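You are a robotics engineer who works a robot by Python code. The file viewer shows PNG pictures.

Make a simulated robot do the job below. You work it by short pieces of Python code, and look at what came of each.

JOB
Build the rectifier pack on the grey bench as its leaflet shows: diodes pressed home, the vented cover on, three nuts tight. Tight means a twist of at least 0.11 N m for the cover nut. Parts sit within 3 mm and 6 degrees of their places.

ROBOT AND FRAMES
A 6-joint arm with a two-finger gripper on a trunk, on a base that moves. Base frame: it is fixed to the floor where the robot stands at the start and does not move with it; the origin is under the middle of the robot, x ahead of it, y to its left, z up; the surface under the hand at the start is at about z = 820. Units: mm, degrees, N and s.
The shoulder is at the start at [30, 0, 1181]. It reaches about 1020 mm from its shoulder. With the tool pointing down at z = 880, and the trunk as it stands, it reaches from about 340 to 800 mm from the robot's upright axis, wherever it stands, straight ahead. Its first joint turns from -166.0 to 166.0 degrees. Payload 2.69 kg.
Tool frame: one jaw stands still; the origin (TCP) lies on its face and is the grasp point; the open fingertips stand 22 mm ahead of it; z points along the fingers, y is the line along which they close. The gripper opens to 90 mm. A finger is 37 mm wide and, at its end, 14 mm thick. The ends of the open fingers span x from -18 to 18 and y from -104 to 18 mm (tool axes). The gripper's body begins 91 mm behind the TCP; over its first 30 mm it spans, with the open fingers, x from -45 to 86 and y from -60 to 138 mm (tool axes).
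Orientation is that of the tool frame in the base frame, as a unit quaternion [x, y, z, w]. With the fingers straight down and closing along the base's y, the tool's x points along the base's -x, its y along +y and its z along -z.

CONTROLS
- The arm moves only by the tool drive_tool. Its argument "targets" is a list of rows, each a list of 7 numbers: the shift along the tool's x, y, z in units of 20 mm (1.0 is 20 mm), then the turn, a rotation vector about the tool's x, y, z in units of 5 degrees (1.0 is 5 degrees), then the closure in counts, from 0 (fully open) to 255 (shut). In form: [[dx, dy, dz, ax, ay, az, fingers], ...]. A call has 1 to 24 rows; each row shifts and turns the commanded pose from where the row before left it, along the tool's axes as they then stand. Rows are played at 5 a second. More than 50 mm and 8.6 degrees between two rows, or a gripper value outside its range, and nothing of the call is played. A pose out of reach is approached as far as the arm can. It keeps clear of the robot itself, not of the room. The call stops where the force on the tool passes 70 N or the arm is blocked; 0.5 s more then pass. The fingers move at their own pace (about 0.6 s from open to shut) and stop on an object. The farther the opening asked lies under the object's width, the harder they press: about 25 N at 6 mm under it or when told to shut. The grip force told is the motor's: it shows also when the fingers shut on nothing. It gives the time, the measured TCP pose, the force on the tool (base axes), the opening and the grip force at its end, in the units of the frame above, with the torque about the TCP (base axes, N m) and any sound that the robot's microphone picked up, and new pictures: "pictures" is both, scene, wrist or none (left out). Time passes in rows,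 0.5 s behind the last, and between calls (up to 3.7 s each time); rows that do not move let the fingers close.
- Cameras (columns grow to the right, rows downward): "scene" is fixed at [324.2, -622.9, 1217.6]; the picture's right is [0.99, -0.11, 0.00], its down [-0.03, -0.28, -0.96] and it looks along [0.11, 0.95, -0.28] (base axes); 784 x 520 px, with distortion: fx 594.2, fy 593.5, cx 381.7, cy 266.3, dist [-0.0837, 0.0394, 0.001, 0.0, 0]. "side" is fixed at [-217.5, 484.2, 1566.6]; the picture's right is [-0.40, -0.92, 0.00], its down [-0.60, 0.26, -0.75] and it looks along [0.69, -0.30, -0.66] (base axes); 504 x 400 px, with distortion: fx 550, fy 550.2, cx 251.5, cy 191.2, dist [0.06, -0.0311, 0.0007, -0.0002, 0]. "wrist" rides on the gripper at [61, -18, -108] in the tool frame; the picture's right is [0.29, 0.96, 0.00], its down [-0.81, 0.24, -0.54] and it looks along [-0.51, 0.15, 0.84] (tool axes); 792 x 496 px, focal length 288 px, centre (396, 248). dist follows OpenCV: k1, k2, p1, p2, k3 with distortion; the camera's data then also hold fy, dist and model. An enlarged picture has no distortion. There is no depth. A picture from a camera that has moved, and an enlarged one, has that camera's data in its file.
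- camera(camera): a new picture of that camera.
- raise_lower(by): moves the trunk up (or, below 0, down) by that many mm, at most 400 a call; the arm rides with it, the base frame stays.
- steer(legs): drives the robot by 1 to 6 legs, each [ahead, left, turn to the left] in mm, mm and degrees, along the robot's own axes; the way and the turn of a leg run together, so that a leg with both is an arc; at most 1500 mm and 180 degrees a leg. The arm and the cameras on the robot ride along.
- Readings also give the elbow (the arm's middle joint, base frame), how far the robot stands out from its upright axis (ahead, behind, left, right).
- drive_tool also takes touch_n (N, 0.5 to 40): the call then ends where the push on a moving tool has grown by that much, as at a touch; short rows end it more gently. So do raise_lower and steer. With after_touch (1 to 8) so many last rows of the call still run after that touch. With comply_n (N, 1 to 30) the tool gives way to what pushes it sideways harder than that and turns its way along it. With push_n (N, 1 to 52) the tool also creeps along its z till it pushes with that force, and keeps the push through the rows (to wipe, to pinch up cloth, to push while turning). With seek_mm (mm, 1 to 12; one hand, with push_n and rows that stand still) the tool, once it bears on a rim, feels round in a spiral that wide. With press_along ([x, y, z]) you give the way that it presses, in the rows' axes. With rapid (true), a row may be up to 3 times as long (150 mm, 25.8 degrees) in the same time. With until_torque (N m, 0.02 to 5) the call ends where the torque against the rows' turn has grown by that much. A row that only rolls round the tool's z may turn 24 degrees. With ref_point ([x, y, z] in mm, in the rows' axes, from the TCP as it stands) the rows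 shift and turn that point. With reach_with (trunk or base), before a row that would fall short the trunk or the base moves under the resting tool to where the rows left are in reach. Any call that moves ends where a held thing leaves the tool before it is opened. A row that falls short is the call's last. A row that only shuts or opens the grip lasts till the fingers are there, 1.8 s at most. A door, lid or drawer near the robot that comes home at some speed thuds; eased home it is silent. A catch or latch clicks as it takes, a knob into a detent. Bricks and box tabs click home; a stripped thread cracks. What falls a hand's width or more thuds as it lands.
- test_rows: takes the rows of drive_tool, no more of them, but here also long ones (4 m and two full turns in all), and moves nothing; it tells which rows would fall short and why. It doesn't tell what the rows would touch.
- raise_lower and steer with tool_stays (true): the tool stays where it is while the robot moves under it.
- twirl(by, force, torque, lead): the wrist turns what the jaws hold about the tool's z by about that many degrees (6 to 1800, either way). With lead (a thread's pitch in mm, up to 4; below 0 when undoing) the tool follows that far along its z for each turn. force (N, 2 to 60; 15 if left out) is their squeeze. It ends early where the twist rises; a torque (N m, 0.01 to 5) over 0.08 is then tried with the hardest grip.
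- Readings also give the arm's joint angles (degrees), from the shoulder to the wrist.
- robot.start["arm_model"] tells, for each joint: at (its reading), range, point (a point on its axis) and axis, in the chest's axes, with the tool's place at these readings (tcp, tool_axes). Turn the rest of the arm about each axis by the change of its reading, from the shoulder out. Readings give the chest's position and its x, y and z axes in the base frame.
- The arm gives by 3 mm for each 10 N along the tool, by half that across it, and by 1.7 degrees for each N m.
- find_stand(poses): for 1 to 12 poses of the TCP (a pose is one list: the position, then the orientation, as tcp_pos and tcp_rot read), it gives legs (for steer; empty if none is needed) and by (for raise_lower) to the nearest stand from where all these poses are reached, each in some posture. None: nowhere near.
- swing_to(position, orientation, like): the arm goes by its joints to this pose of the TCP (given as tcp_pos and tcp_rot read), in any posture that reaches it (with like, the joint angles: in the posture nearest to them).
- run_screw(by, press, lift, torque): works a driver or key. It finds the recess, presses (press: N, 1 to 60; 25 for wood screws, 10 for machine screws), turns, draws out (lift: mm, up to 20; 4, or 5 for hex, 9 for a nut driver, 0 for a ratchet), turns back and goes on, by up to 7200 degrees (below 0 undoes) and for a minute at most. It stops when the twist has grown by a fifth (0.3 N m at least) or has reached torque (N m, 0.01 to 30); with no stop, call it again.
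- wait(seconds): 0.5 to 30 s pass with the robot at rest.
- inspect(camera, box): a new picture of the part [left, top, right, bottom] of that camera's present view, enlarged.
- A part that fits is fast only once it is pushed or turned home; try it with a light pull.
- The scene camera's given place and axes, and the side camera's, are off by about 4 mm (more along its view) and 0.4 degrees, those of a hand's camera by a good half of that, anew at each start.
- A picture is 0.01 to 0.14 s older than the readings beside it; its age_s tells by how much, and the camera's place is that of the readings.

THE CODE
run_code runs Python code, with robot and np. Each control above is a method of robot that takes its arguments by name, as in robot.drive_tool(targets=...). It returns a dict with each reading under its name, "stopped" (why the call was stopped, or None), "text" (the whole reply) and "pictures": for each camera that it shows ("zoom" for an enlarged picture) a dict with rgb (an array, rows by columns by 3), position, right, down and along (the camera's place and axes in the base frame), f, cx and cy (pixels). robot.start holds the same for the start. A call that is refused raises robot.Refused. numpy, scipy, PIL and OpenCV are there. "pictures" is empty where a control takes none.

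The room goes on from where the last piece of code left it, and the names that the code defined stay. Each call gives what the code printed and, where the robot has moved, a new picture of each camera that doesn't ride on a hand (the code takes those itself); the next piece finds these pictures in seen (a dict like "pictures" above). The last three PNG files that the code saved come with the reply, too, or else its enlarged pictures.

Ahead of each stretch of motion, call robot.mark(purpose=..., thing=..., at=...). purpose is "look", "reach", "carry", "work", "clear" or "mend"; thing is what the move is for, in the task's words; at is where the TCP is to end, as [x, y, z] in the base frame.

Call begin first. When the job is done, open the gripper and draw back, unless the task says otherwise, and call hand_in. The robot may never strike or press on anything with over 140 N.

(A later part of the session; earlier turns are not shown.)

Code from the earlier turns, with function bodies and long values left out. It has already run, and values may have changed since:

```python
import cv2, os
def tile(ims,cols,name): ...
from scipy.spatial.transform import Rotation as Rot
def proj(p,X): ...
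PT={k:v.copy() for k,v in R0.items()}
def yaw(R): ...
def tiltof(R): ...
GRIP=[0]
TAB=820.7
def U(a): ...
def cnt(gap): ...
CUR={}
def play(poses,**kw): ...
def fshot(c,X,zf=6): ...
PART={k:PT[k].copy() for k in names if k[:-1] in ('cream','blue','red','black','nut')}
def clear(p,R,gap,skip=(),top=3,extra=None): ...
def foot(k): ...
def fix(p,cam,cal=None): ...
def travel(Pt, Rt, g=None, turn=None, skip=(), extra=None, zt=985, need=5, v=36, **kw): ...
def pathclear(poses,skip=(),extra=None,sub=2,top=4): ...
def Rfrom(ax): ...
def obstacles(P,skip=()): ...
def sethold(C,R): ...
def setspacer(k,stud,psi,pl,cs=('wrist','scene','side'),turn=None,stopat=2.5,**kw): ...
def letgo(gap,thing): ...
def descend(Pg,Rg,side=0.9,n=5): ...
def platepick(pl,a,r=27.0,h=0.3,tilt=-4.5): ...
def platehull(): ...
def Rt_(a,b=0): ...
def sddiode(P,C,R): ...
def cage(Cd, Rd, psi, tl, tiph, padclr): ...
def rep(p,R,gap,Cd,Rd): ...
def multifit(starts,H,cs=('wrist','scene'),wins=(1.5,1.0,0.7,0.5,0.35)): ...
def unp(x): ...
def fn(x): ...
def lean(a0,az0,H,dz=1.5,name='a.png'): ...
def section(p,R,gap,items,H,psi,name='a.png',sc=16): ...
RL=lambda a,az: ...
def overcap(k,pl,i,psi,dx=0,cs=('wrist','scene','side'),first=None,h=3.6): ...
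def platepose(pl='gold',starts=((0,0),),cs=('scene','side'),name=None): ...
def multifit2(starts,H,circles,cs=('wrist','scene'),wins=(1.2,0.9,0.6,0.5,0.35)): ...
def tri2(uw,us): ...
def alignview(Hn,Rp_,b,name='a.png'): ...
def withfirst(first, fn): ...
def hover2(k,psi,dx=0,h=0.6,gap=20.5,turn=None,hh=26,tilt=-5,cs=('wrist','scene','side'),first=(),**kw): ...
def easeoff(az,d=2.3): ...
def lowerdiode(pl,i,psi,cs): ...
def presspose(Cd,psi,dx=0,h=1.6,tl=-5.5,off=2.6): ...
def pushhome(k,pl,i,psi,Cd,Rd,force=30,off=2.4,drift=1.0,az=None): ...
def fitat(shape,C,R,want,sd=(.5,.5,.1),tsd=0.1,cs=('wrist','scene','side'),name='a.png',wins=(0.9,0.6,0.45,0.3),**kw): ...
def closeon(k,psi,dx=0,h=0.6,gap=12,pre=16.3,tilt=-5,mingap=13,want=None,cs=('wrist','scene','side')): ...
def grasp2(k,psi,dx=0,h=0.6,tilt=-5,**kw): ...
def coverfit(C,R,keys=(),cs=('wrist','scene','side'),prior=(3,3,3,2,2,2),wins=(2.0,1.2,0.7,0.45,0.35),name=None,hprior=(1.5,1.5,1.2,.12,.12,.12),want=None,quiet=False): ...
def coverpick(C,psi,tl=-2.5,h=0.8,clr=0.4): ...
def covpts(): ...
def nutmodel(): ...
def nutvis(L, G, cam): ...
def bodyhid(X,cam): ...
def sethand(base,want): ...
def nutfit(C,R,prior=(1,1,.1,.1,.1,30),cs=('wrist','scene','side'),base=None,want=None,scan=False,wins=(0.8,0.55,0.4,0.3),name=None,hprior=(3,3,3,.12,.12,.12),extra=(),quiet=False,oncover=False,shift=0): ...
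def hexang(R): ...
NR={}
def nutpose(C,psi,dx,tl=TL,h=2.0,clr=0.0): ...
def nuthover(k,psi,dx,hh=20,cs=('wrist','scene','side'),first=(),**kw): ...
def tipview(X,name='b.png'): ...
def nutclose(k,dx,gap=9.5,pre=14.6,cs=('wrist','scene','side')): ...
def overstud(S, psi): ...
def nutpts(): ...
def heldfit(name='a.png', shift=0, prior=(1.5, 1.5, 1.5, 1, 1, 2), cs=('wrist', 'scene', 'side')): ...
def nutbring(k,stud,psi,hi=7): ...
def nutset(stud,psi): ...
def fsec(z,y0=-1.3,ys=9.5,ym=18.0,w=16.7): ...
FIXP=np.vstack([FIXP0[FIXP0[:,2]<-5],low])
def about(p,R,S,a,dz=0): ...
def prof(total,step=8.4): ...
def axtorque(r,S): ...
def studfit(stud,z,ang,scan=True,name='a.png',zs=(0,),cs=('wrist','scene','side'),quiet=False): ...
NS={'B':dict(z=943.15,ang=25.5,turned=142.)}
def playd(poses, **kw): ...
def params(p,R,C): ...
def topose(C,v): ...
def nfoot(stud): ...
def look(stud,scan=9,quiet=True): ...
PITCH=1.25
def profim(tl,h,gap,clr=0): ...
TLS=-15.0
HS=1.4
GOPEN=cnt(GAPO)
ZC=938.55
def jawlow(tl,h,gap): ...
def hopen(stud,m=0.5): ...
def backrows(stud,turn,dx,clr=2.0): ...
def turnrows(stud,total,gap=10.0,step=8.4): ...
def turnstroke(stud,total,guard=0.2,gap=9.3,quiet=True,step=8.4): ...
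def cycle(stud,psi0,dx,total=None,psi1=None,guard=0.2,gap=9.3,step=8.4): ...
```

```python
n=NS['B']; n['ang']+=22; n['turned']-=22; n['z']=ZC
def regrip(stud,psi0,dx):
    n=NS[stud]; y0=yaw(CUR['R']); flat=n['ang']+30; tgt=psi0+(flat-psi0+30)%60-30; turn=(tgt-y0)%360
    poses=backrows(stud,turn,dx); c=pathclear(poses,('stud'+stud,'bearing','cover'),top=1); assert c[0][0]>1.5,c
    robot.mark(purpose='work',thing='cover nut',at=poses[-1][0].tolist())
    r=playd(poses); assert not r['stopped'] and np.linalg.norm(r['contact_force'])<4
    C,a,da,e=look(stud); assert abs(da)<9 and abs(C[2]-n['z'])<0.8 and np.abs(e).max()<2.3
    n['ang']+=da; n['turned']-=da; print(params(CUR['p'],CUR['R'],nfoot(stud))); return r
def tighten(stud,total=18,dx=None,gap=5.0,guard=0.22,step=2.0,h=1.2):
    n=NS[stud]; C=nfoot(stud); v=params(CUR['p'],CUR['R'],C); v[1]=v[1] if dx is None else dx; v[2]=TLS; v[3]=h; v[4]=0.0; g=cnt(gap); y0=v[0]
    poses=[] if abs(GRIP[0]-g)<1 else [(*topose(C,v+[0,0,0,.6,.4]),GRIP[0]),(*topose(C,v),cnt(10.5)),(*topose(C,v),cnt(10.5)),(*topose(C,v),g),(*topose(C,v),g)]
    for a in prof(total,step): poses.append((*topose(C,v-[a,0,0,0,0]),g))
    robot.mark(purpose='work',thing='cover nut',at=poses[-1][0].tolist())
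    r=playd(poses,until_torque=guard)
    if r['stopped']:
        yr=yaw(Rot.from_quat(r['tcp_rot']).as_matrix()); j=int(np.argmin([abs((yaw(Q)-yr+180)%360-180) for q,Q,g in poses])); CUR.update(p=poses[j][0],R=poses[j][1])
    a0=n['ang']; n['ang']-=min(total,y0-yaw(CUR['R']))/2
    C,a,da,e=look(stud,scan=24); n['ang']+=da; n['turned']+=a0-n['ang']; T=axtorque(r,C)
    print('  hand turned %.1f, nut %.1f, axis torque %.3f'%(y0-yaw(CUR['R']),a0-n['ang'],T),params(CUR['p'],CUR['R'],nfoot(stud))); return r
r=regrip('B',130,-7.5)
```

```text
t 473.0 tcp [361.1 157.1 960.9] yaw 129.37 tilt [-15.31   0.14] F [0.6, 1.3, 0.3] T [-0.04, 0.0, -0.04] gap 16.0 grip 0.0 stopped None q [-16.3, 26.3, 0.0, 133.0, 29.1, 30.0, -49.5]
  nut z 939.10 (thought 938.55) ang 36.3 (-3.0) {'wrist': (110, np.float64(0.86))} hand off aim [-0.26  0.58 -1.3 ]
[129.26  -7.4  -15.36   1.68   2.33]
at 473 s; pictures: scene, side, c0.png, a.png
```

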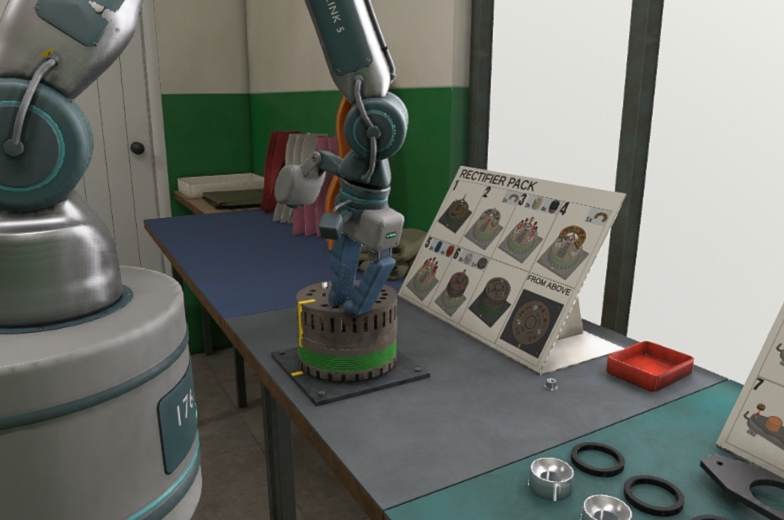

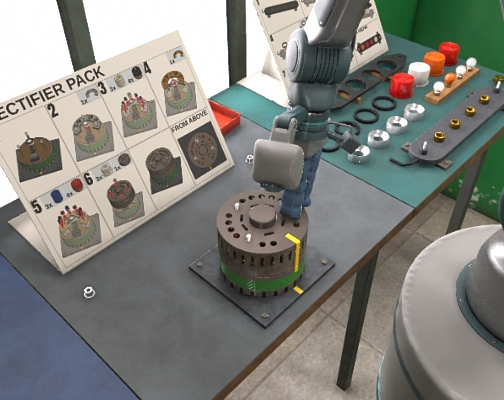

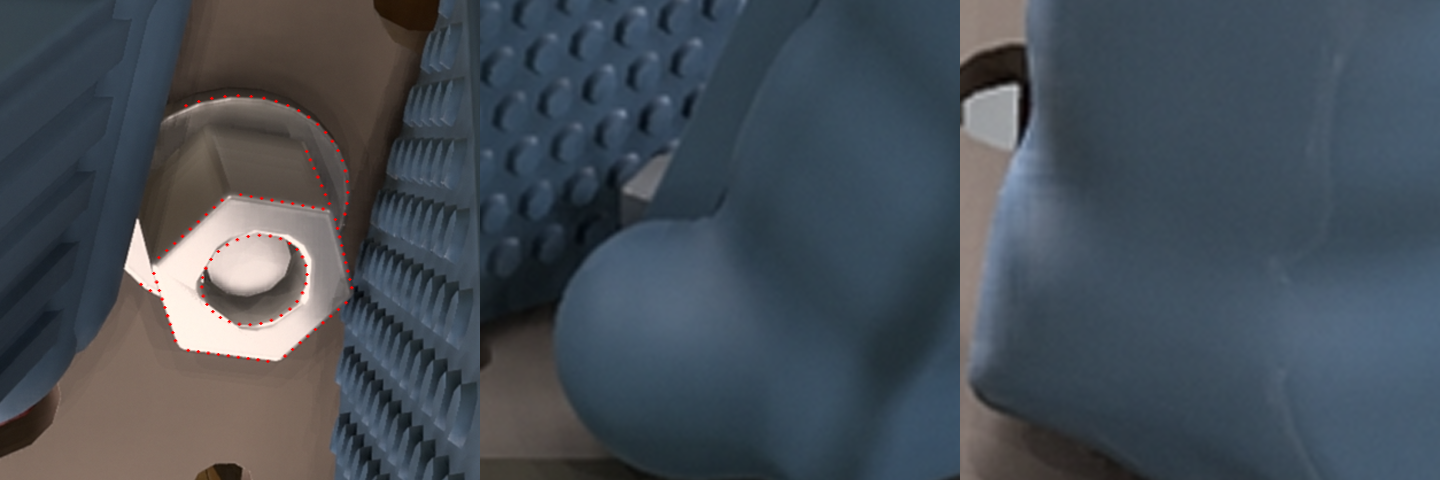

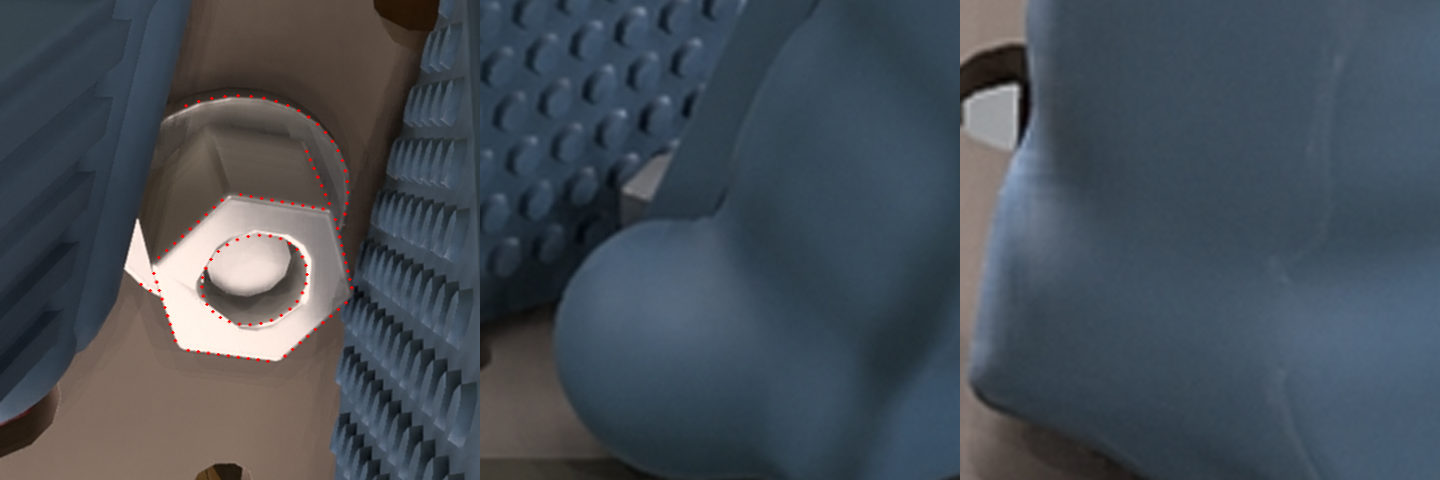

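```python
def tighten(stud,total=18,dx=None,gap=5.0,guard=0.22,step=2.0,h=1.2):
    n=NS[stud]; C=nfoot(stud); v=params(CUR['p'],CUR['R'],C); v[1]=v[1] if dx is None else dx; v[2]=TLS; v[3]=h; v[4]=0.0; g=cnt(gap)
    if abs(GRIP[0]-g)<1: poses=[]
    else:
        v[0]+=(n['ang']+30-v[0]+30)%60-30
        poses=[(*topose(C,v+[0,0,0,.6,.4]),GRIP[0]),(*topose(C,v),cnt(10.5)),(*topose(C,v),cnt(10.5)),(*topose(C,v),g),(*topose(C,v),g)]
    y0=v[0]
    for a in prof(total,step): poses.append((*topose(C,v-[a,0,0,0,0]),g))
    robot.mark(purpose='work',thing='cover nut',at=poses[-1][0].tolist())
    r=playd(poses,until_torque=guard)
    if r['stopped']:
        yr=yaw(Rot.from_quat(r['tcp_rot']).as_matrix()); j=int(np.argmin([abs((yaw(Q)-yr+180)%360-180) for q,Q,g in poses])); CUR.update(p=poses[j][0],R=poses[j][1])
    a0=n['ang']; n['ang']-=min(total,y0-yaw(CUR['R']))/2
    C,a,da,e=look(stud,scan=24); n['ang']+=da; n['turned']+=a0-n['ang']; T=axtorque(r,C)
    print('  hand turned %.1f, nut %.1f, axis torque %.3f'%(y0-yaw(CUR['R']),a0-n['ang'],T),params(CUR['p'],CUR['R'],nfoot(stud))); return r
r=tighten('B',total=19,dx=-7.6,h=1.3)
```

```text
t 477.3 tcp [361.3 157.6 961. ] yaw 117.06 tilt [-15.02   0.05] F [1.1, 1.0, 0.3] T [0.08, 0.03, 0.05] gap 11.0 grip 24.4 stopped stopped in row 12: the torque grew by the amount asked; the commanded pose is now the measured one q [-16.0, 25.3, 0.0, 135.2, 34.8, 26.5, -43.4]
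  > stopped in row 12: the torque grew by the amount asked; the commanded pose is now the measured one
  nut z 938.97 (thought 938.55) ang 28.9 (-3.2) {'wrist': (78, np.float64(0.74))} hand off aim [-0.73  0.67  0.43]
  hand turned 9.2, nut 7.4, axis torque 0.039 [117.18  -7.99 -15.     1.73   0.97]
at 477 s; pictures: scene, side, c0.png, a.png
```

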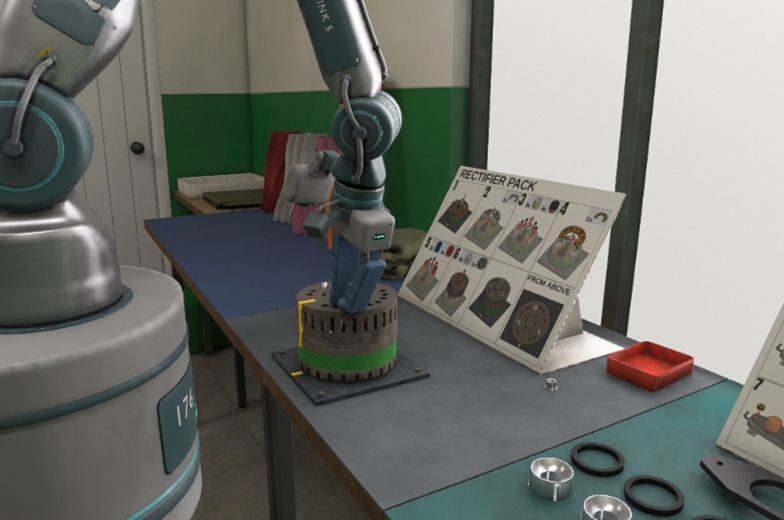

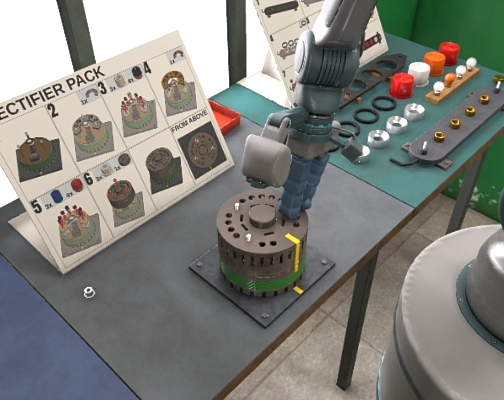

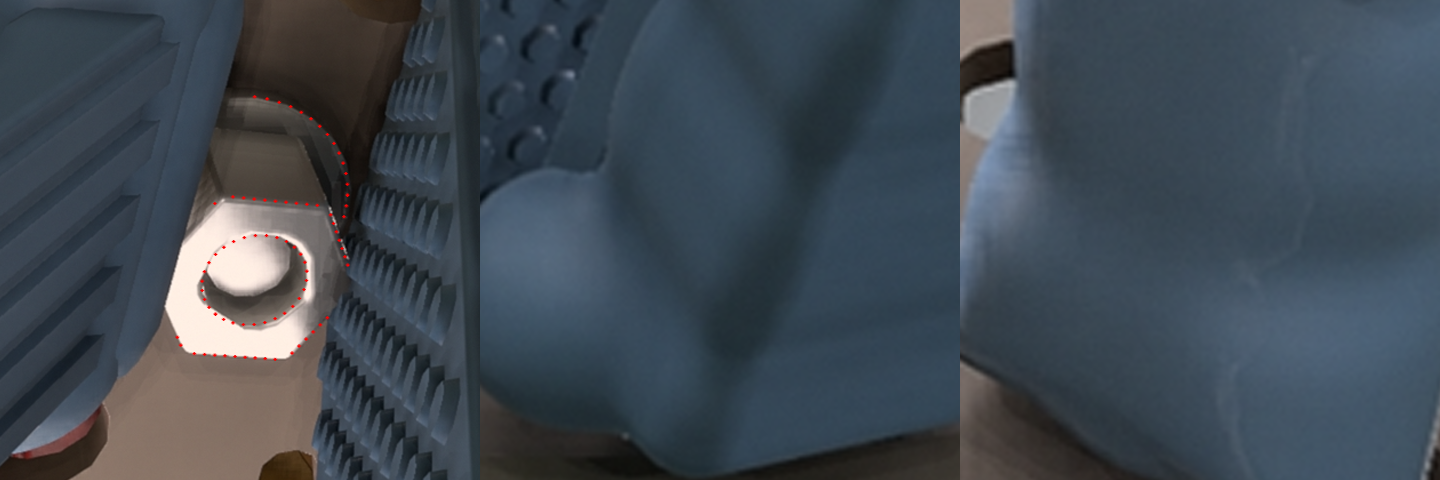

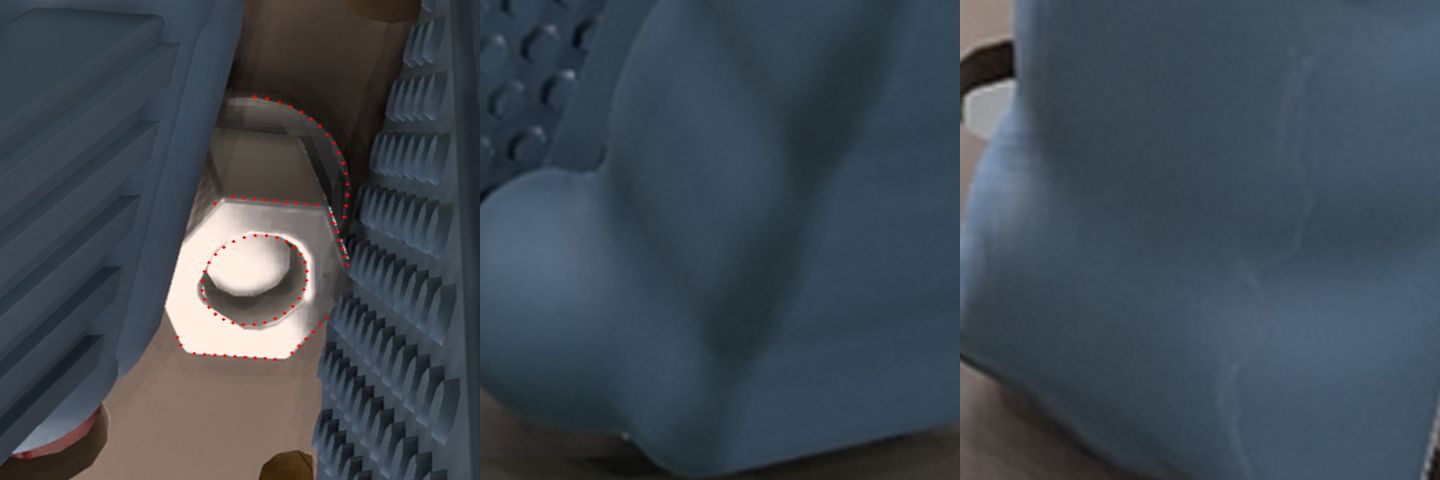

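```python
def prove(stud,total=3.0,guard=0.25):
    n=NS[stud]; C=nfoot(stud); v=params(CUR['p'],CUR['R'],C); g=GRIP[0]
    poses=[(*topose(C,v-[a,0,0,0,0]),g) for a in np.linspace(0,total,4)[1:]]
    r=playd(poses,until_torque=guard)
    a0=n['ang']; n['ang']-=total/2
    C,a,da,e=look(stud,scan=9); n['ang']+=da; n['turned']+=a0-n['ang']; T=axtorque(r,C)
    print('  nut %.1f, axis torque %.3f'%(a0-n['ang'],T),params(CUR['p'],CUR['R'],nfoot(stud))); return r
r=prove('B')
```

```text
t 478.4 tcp [361.8 158.7 960.2] yaw 114.42 tilt [-15.22   0.23] F [0.4, -0.6, 0.1] T [0.08, -0.01, 0.21] gap 11.0 grip 24.2 stopped None q [-15.8, 25.2, 0.0, 135.5, 36.0, 26.2, -42.0]
  nut z 938.97 (thought 938.55) ang 27.8 (+0.4) {'wrist': (77, np.float64(0.77))} hand off aim [-0.01 -0.11  0.12]
  nut 1.1, axis torque 0.215 [114.48  -8.1  -15.19   1.87   0.98]
at 478 s; pictures: scene, side, c0.png, a.png
```

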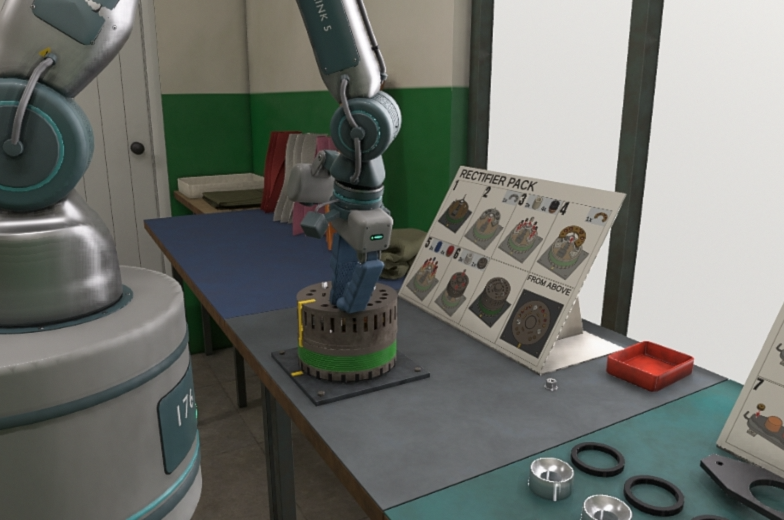

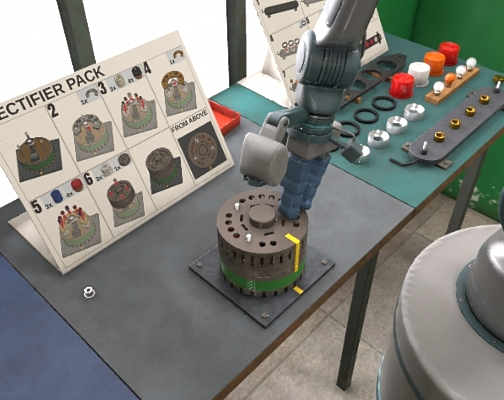

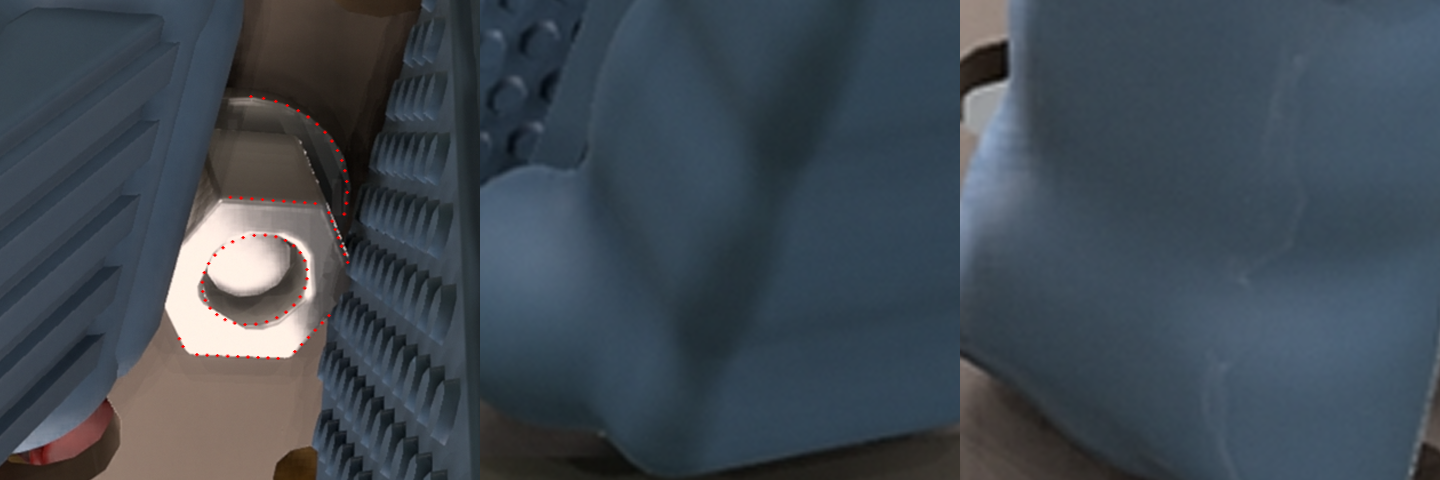

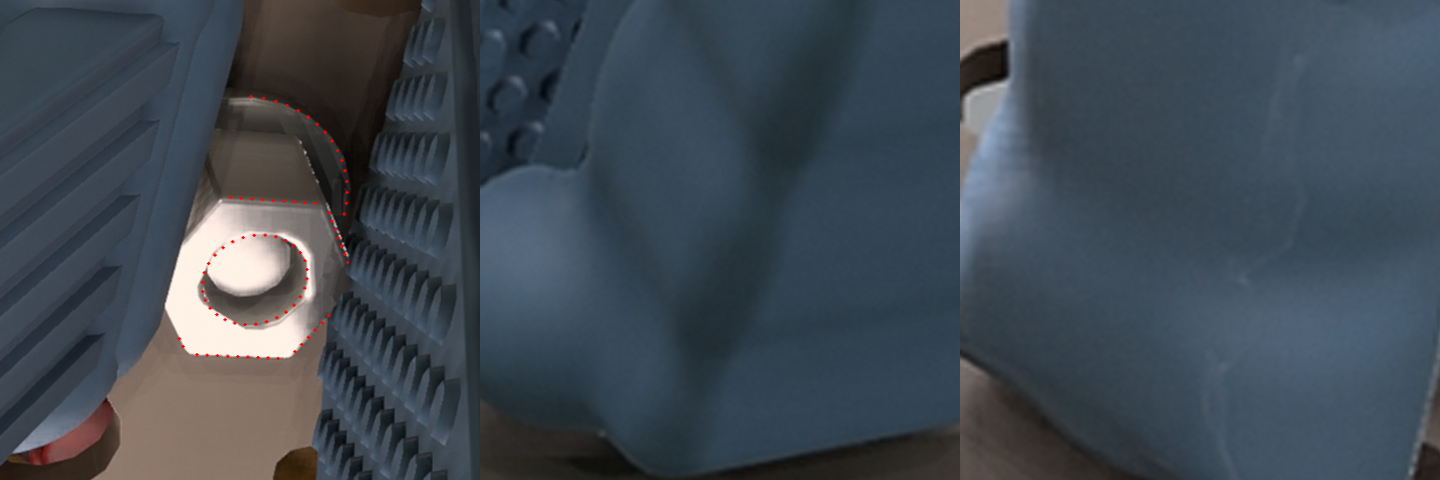

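```python
for stud in 'AC':
    Cs=np.r_[PT['stud'+stud][:2],ZC]
    for dx in (8,-8):
        out=[]
        for psi in range(20,341,10):
            c=min(clear(*topose(Cs,[psi,dx,TLS,HS,0]),11.2,('stud'+stud,'bearing','cover'),top=1)[0],clear(*topose(Cs,[psi,dx,TLS,HS+1,2.]),16.5,('stud'+stud,'bearing','cover'),top=1)[0])
            out.append('%d:%.0f%s'%(psi,c[0],c[2][:2] if c[0]<6 else ''))
        print(stud,dx,' '.join(out))
print(PART.keys(),{k:hexang(NR[k])%60 for k in NR},[ (k,foot(k)) for k in PART if 'nut' in k])
for k in [k for k in PART if 'nut' in k]:
    f=hexang(NR[k])%60+30
    for psi in f+np.arange(0,300,60):
        print(k,round(psi),[clear(*nutpose(foot(k),psi,dx,h=1.8,clr=1.3),17,(k,),top=2) for dx in (8,)])
```

```text
A 8 20:-7kn 30:-7kn 40:-7kn 50:-7kn 60:-5kn 70:-1kn 80:2kn 90:5kn 100:8 110:11 120:13 130:16 140:16 150:12 160:9 170:6 180:4kn 190:3kn 200:2kn 210:0kn 220:-1kn 230:-2kn 240:-3kn 250:-4kn 260:-5kn 270:-5kn 280:-2kn 290:0kn 300:1kn 310:-3kn 320:-6kn 330:-8kn 340:-8kn
A -8 20:-7kn 30:-7kn 40:-7kn 50:-7kn 60:-7kn 70:-8kn 80:-8kn 90:-8kn 100:-7kn 110:-4kn 120:-2kn 130:1kn 140:-0kn 150:-4kn 160:-6kn 170:-5kn 180:-3kn 190:-2kn 200:-2kn 210:-1kn 220:1kn 230:2kn 240:4kn 250:5kn 260:7 270:10 280:14 290:16 300:15 310:12 320:10 330:7 340:4kn
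C 8 20:-1kn 30:1kn 40:1kn 50:-3kn 60:-6kn 70:-8kn 80:-7kn 90:-8kn 100:-7kn 110:-7kn 120:-7kn 130:-7kn 140:-7kn 150:-7kn 160:-4kn 170:1kn 180:3kn 190:6 200:9 210:12 220:15 230:18 240:16 250:12 260:9 270:6 280:5kn 290:4kn 300:2kn 310:0kn 320:-1kn 330:-2kn 340:-3kn
C -8 20:15 30:17 40:15 50:12 60:10 70:6 80:4kn 90:1kn 100:-4kn 110:-7kn 120:-7kn 130:-7kn 140:-7kn 150:-7kn 160:-7kn 170:-8kn 180:-7kn 190:-8kn 200:-6kn 210:-4kn 220:0kn 230:2kn 240:-0kn 250:-4kn 260:-5kn 270:-4kn 280:-3kn 290:-2kn 300:-1kn 310:0kn 320:2kn 330:4kn 340:5kn
dict_keys(['nut2', 'nut3']) {'nut1': np.float64(40.67166882007118), 'nut2': np.float64(53.13278502041964), 'nut3': np.float64(38.720369142848945)} [('nut2', array([653.05, 104.96, 820.7 ])), ('nut3', array([430.63, 497.61, 820.7 ]))]
nut2 83 [[(-3.9, 'body', 'leaflet'), (11.3, 'fix', 'leaflet')]]
nut2 143 [[(3.6, 'fix', 'leaflet'), (31.4, 'jaw', 'leaflet')]]
nut2 203 [[(-3.9, 'body', 'leaflet'), (2.8, 'jaw', 'leaflet')]]
nut2 263 [[(-3.9, 'jaw', 'leaflet'), (2.9, 'body', 'leaflet')]]
nut2 323 [[(4.3, 'body', 'leaflet'), (10.1, 'jaw', 'leaflet')]]
nut3 69 [[(27.5, 'fix', 'leaflet'), (34.7, 'body', 'leaflet')]]
nut3 129 [[(24.4, 'jaw', 'leaflet'), (38.4, 'fix', 'leaflet')]]
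nut3 189 [[(16.3, 'jaw', 'leaflet'), (29.9, 'body', 'leaflet')]]
nut3 249 [[(19.9, 'body', 'leaflet'), (31.3, 'jaw', 'leaflet')]]
nut3 309 [[(45.3, 'fix', 'leaflet'), (46.4, 'body', 'leaflet')]]
at 478 s; pictures: none, as the robot has not moved
```

```python
k='nut2'
for psi in (143,148,153,158):
    print(psi,[clear(*nutpose(foot(k),psi,dx,h=1.6,clr=1.5),17,(k,),top=1)[0] for dx in (5,7,8.5)], clear(*[a+b for a,b in zip(nutpose(foot(k),psi,8.5,h=1.6,clr=2.5),([0,0,20],0))],17,(k,),top=2))
# draw the modelled leaflet foot
G=np.array([[x,y,TAB+1] for x in np.arange(600,720,1.) for y in np.arange(60,220,1.)])
dl=np.array([obstacles(g[None],()).get('leaflet',99) for g in G[::1]])
E=G[np.abs(dl)<0.3]
ims=[]
for c in ('scene','side'):
    z=fshot(c,foot(k),6); q=fix(z,c); im=z['rgb'].copy()
    for m in proj(q,E): cv2.circle(im,(int(m[0]),int(m[1])),1,(255,0,0),-1)
    p_,R_=nutpose(foot(k),148,8.5,h=1.6,clr=1.5); X=p_+FIXP@R_.T; X=X[X[:,2]<TAB+8]
    for m in proj(q,X): cv2.circle(im,(int(m[0]),int(m[1])),1,(0,255,0),-1)
    ims.append(cv2.resize(im,(784,560)))
tile(ims,2,'a.png')
```

```text
143 [(5.2, 'fix', 'leaflet'), (4.0, 'fix', 'leaflet'), (3.1, 'fix', 'leaflet')] [(6.1, 'fix', 'leaflet'), (29.3, 'jaw', 'leaflet')]
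148 [(5.0, 'fix', 'leaflet'), (3.4, 'fix', 'leaflet'), (2.5, 'fix', 'leaflet')] [(7.5, 'fix', 'leaflet'), (26.9, 'jaw', 'leaflet')]
153 [(5.5, 'fix', 'leaflet'), (3.7, 'fix', 'leaflet'), (2.5, 'fix', 'leaflet')] [(8.6, 'fix', 'leaflet'), (24.5, 'jaw', 'leaflet')]
158 [(7.0, 'fix', 'leaflet'), (5.0, 'fix', 'leaflet'), (3.6, 'fix', 'leaflet')] [(9.6, 'fix', 'leaflet'), (21.8, 'jaw', 'leaflet')]
at 478 s; pictures: a.png
```

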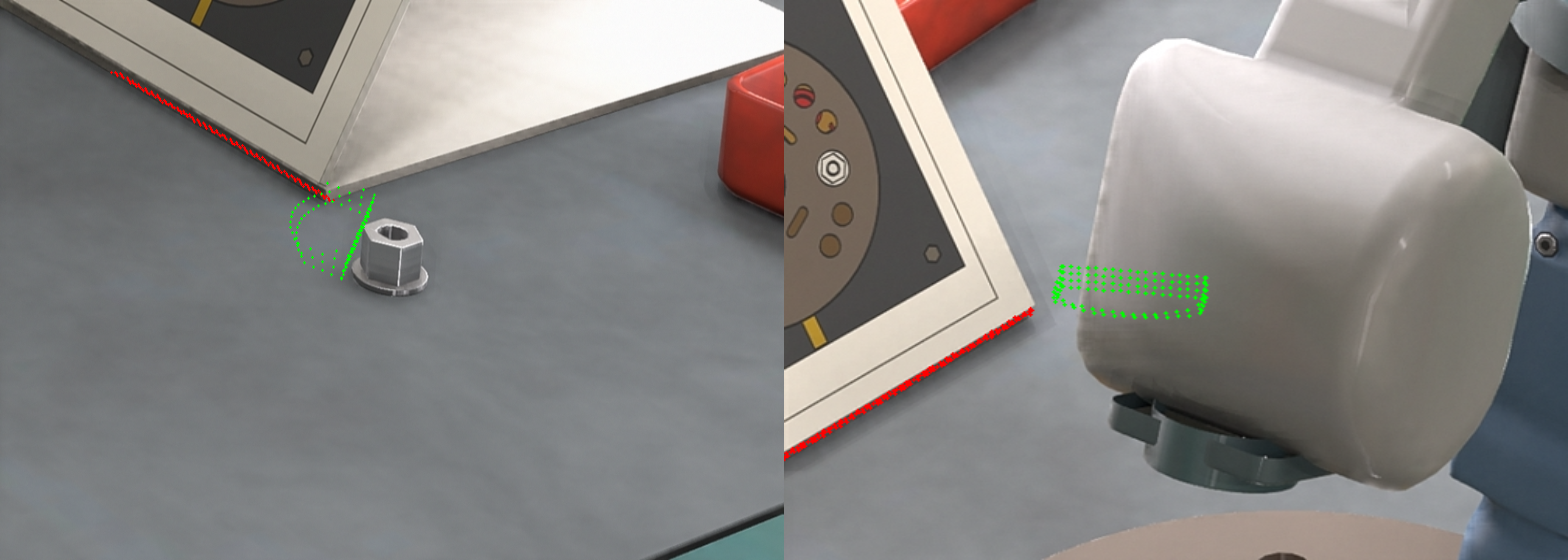

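```python
def letgo():
    p,R=CUR['p'],CUR['R']; y=U(yaw(R))
    return [(p+[0,0,.3],R,GOPEN),(p+y*0.8+[0,0,1.2],R,GOPEN),(p+y*1.6+[0,0,5],R,GOPEN),(p+y*2+[0,0,14],R,GOPEN)]
first=letgo()
Pg,Rg=nutpose(foot('nut2'),143.1,7,clr=1.5)
poses=withfirst(first,lambda: travel(Pg+[0,0,20],Rg,g=None,v=29))
for q,Q,g in poses: print(q.round(1),round(yaw(Q)),tiltof(Q).round(1),round(g),clear(q,Q,17,('nut2',),top=1))
```

```text
13 rows (0.5, 0) [(7.9, 12, 'fix', 'leaflet'), (10.6, 0, 'fix', 'knob'), (10.8, 12, 'fix', 'nut2'), (11.9, 0, 'fix', 'studB')]
[361.4 159.8 961. ] 114 [-15.2   0.2  -0. ] 208 [(-0.7, 'jaw', 'cover')]
[361.1 160.5 961.9] 114 [-15.2   0.2  -0. ] 208 [(0.2, 'jaw', 'cover')]
[360.8 161.3 965.7] 114 [-15.2   0.2  -0. ] 208 [(4.0, 'jaw', 'cover')]
[360.6 161.6 974.7] 114 [-15.2   0.2  -0. ] 208 [(7.6, 'fix', 'knob')]
[368.7 160.3 981.5] 114 [-15.2   0.2  -0. ] 208 [(14.0, 'fix', 'knob')]
[383.5 157.9 984.1] 116 [-15.    0.2  -0. ] 208 [(16.3, 'fix', 'studB')]
[404.7 154.5 986.1] 118 [-14.8   0.2  -0. ] 208 [(22.3, 'fix', 'studB')]
[433.7 149.8 987.3] 121 [-14.5   0.2  -0. ] 208 [(28.8, 'fix', 'cover')]
[469.8 144.  985.7] 124 [-14.1   0.2  -0. ] 208 [(40.3, 'fix', 'cover')]
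[510.6 137.4 979.1] 127 [-13.8   0.1  -0. ] 208 [(69.9, 'fix', 'cover')]
[551.7 130.8 966.1] 130 [-13.4   0.1  -0. ] 208 [(105.5, 'fix', 'cover')]
[589.3 124.7 948.8] 134 [-13.    0.1  -0. ] 208 [(77.7, 'jaw', 'leaflet')]
[620.2 119.7 929.7] 137 [-12.7   0.1  -0. ] 208 [(49.8, 'jaw', 'leaflet')]
[641.1 116.4 909.6] 139 [-12.4   0.   -0. ] 208 [(32.3, 'fix', 'leaflet')]
[649.6 115.  889.9] 141 [-12.2   0.   -0. ] 208 [(19.7, 'fix', 'leaflet')]
[651.5 114.7 874.8] 143 [-12.   0.   0.] 208 [(12.8, 'fix', 'leaflet')]
[651.8 114.6 863.2] 143 [-12.   0.   0.] 208 [(7.9, 'fix', 'leaflet')]
at 478 s; pictures: scene, side
```

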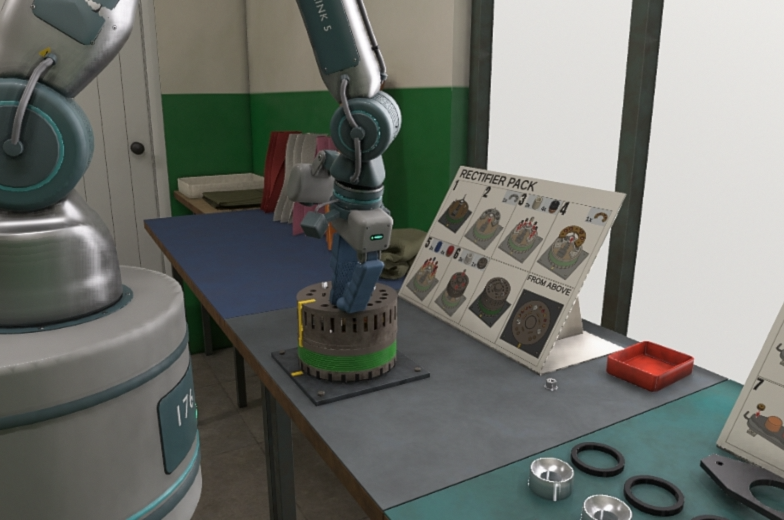

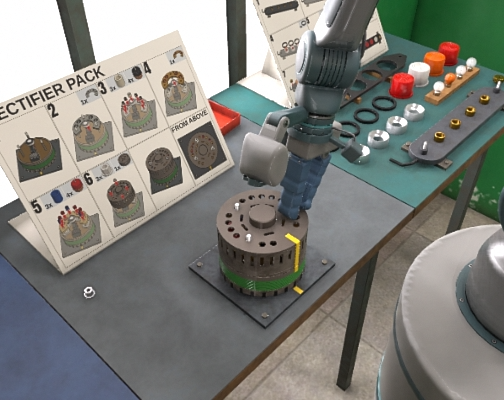

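```python
nuthover('nut2',143.1,7,first=letgo())
print(hexang(NR['nut2'])%60, foot('nut2'), params(CUR['p'],CUR['R'],foot('nut2')), clear(CUR['p'],CUR['R'],16.5,('nut2',)))
```

```text
at pick [(4.2, 'fix', 'leaflet'), (34.3, 'jaw', 'leaflet'), (34.4, 'body', 'leaflet')]
13 rows (0.5, 0) [(7.9, 12, 'fix', 'leaflet'), (10.6, 0, 'fix', 'knob'), (10.8, 12, 'fix', 'nut2'), (11.9, 0, 'fix', 'studB')]
t 482.8 tcp [650.1 108.5 864.3] yaw 142.26 tilt [-12.01  -0.01] F [-0.6, 0.2, 0.8] T [0.0, -0.02, -0.03] gap 16.3 grip 0.1 stopped None q [-6.9, 60.8, 0.0, 75.5, 10.6, 52.4, -52.5]
wrist n109 90%, scene n135 84%, side n36 53%
  nut [652.99 104.81 820.71] flat at 53.3 axis [-0.01 -0.02] sd [0.03 0.05 0.03 0.05 0.05 0.6 ] in tool [  1.64 -13.58  42.3 ] [-0.13 11.85]
  hand tool [650.33 108.77 864.9 ] tip [646.92 111.47 844.36] yaw 142.36 tilt [-11.94  -0.16]
  off aim [-1.49 -5.86  1.66]
53.344389360905126 [652.99 104.81 820.7 ] [142.36   1.58 -11.94  23.66   3.8 ] [(14.1, 'fix', 'leaflet'), (35.7, 'jaw', 'leaflet'), (49.3, 'body', 'leaflet')]
at 483 s; pictures: scene, side, a.png
```

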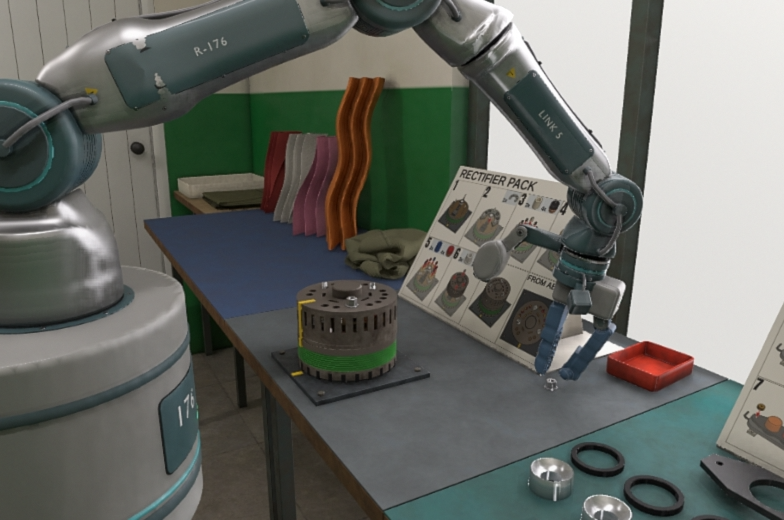

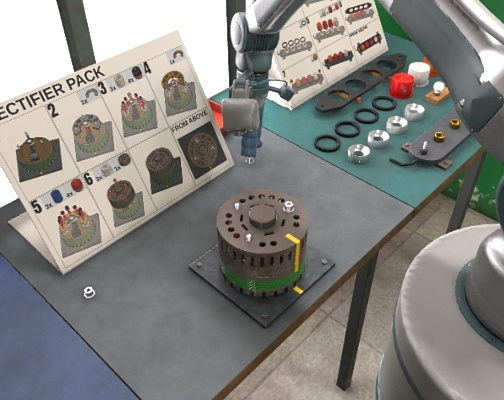

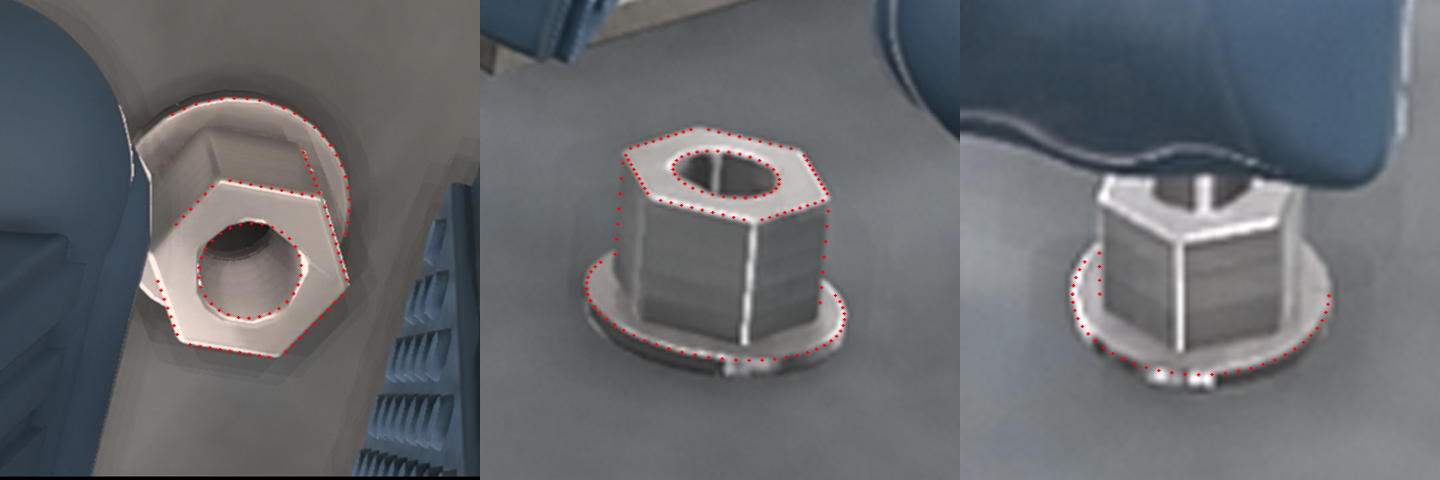

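```python
k='nut2'; psi=143.3; dx=7
r=play(descend(*nutpose(foot(k),psi,dx,h=2.0,clr=1.3),side=0.6),touch_n=6)
C,R=nutfit(foot(k),NR[k],prior=(.2,.2,.05,.05,.05,2),want=CUR['p'],shift=2,name='a.png'); PART[k][:2]=C[:2]; NR[k]=R
print(params(CUR['p'],CUR['R'],foot(k)),clear(CUR['p'],CUR['R'],16.3,(k,)))
tipview(foot(k)+[0,0,8])
```

```text
t 484.5 tcp [653.  115.8 842.4] yaw 143.27 tilt [-12.01   0.14] F [-0.1, -0.3, -0.6] T [0.02, -0.01, 0.0] gap 16.3 grip 0.2 stopped None q [-7.4, 63.7, 0.0, 73.5, 10.5, 51.8, -53.2]
wrist n116 95%, scene n120 80%
  nut [653.35 104.5  820.68] flat at 53.2 axis [-0.   -0.04] sd [0.05 0.09 0.04 0.05 0.05 0.58] in tool [  7.03 -11.03  19.45] [ 0.05 11.88]
  hand tool [652.12 114.17 842.  ] tip [648.62 116.76 821.46] yaw 143.43 tilt [-11.99   0.02]
[143.43   7.03 -11.99   0.76   1.18] [(4.5, 'fix', 'leaflet'), (31.5, 'jaw', 'leaflet'), (34.0, 'body', 'leaflet')]
at 485 s; pictures: scene, side, a.png, b.png
```

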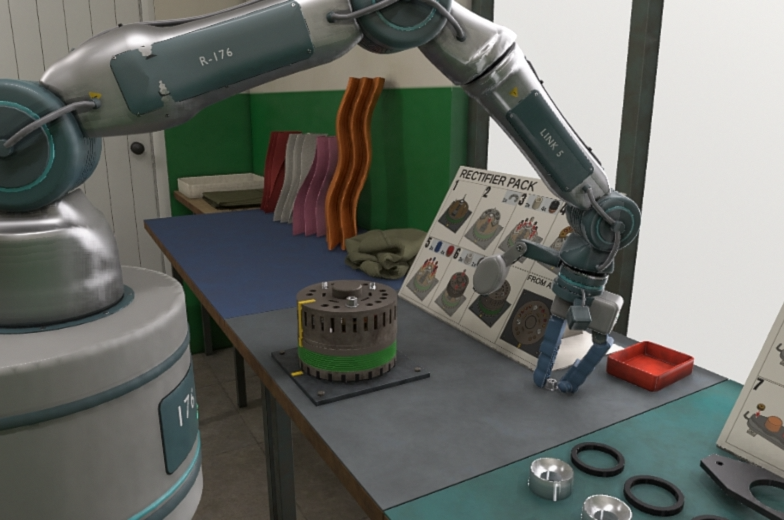

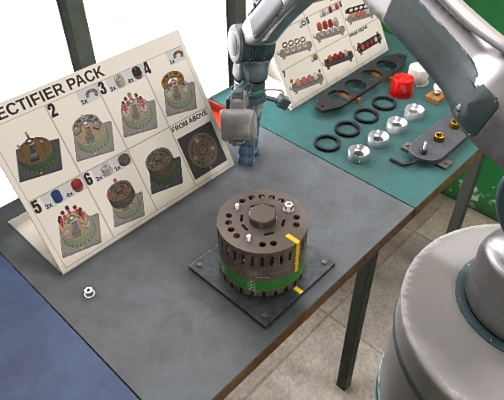

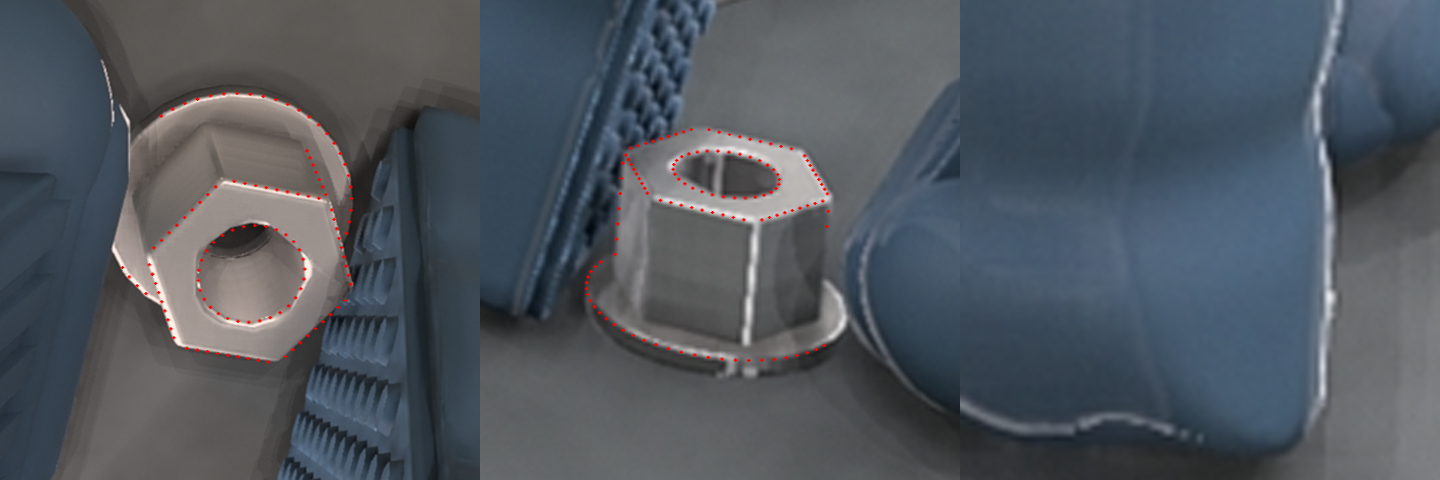

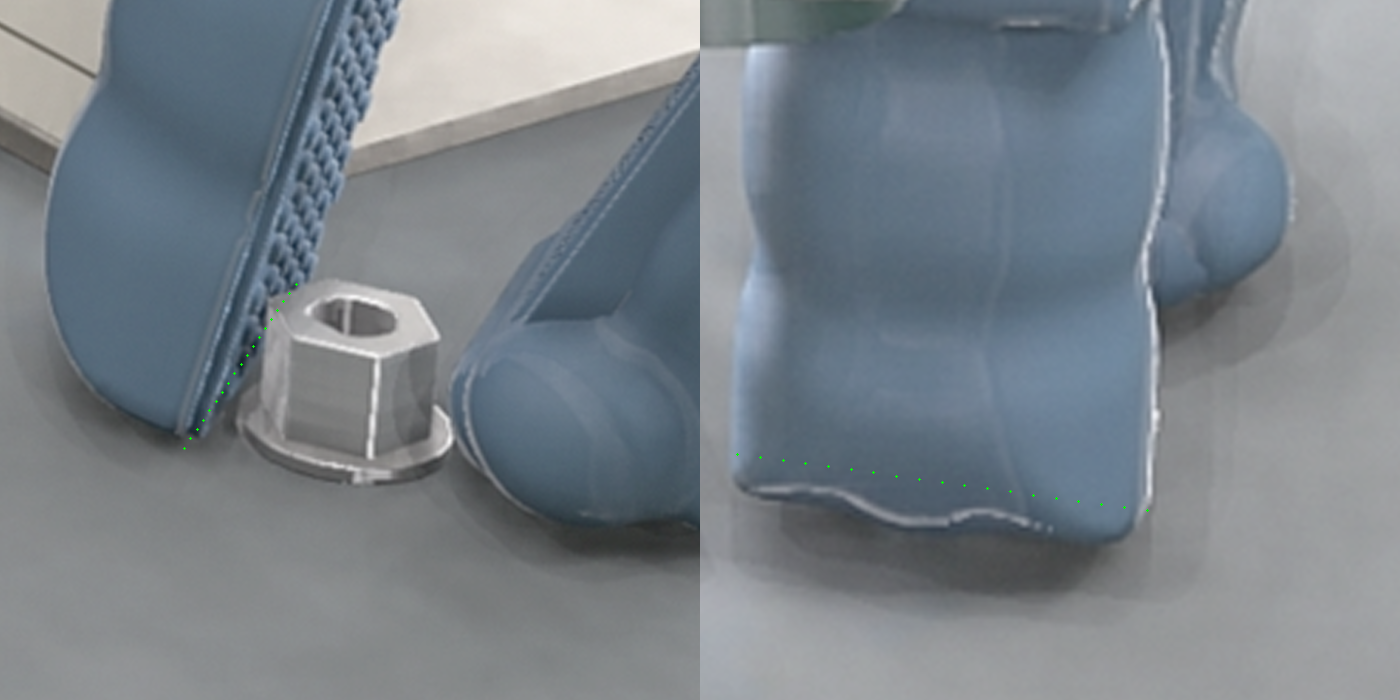

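```python
def nutshut(k,inn,dz=0,pre=13.4,gap=10.0,cs=('wrist','scene','side')):
    p,Rt=CUR['p'],CUR['R']; q=p-inn*U(yaw(Rt))+[0,0,dz]; g0=GRIP[0]
    r=play([(q,Rt,g0)]+[(q,Rt,cnt(pre))]*2+[(q,Rt,cnt(gap))]*2)
    C,R=nutfit(foot(k),NR[k],prior=(.6,.6,.1,2,2,3),want=q,name='a.png',cs=cs); sethold(C,R); print(params(CUR['p'],CUR['R'],C)); return C,R
C,R=nutshut('nut2',0.9,0.1)
tipview(foot(k)+[0,0,8])
```

```text
t 485.6 tcp [654.6 115.2 842.1] yaw 143.26 tilt [-11.91   0.19] F [-0.3, -0.1, 1.1] T [0.0, 0.0, 0.0] gap 11.7 grip 11.1 stopped None q [-7.4, 63.7, 0.0, 73.3, 10.3, 52.0, -53.0]
  > mean force: [-0.17, -0.36, 0.55]
wrist n90 96%, scene n87 78%
  nut [654.48 105.54 820.78] flat at 52.4 axis [-2.94  1.96] sd [0.09 0.19 0.09 0.27 0.25 0.71] in tool [  7.03 -10.58  19.69] [ 0.4  15.33]
  hand tool [653.68 114.98 842.21] tip [650.13 117.51 821.67] yaw 143.42 tilt [-11.99   0.22]
[143.42   7.02 -11.99   0.89   0.73]
at 486 s; pictures: scene, side, a.png, b.png
```

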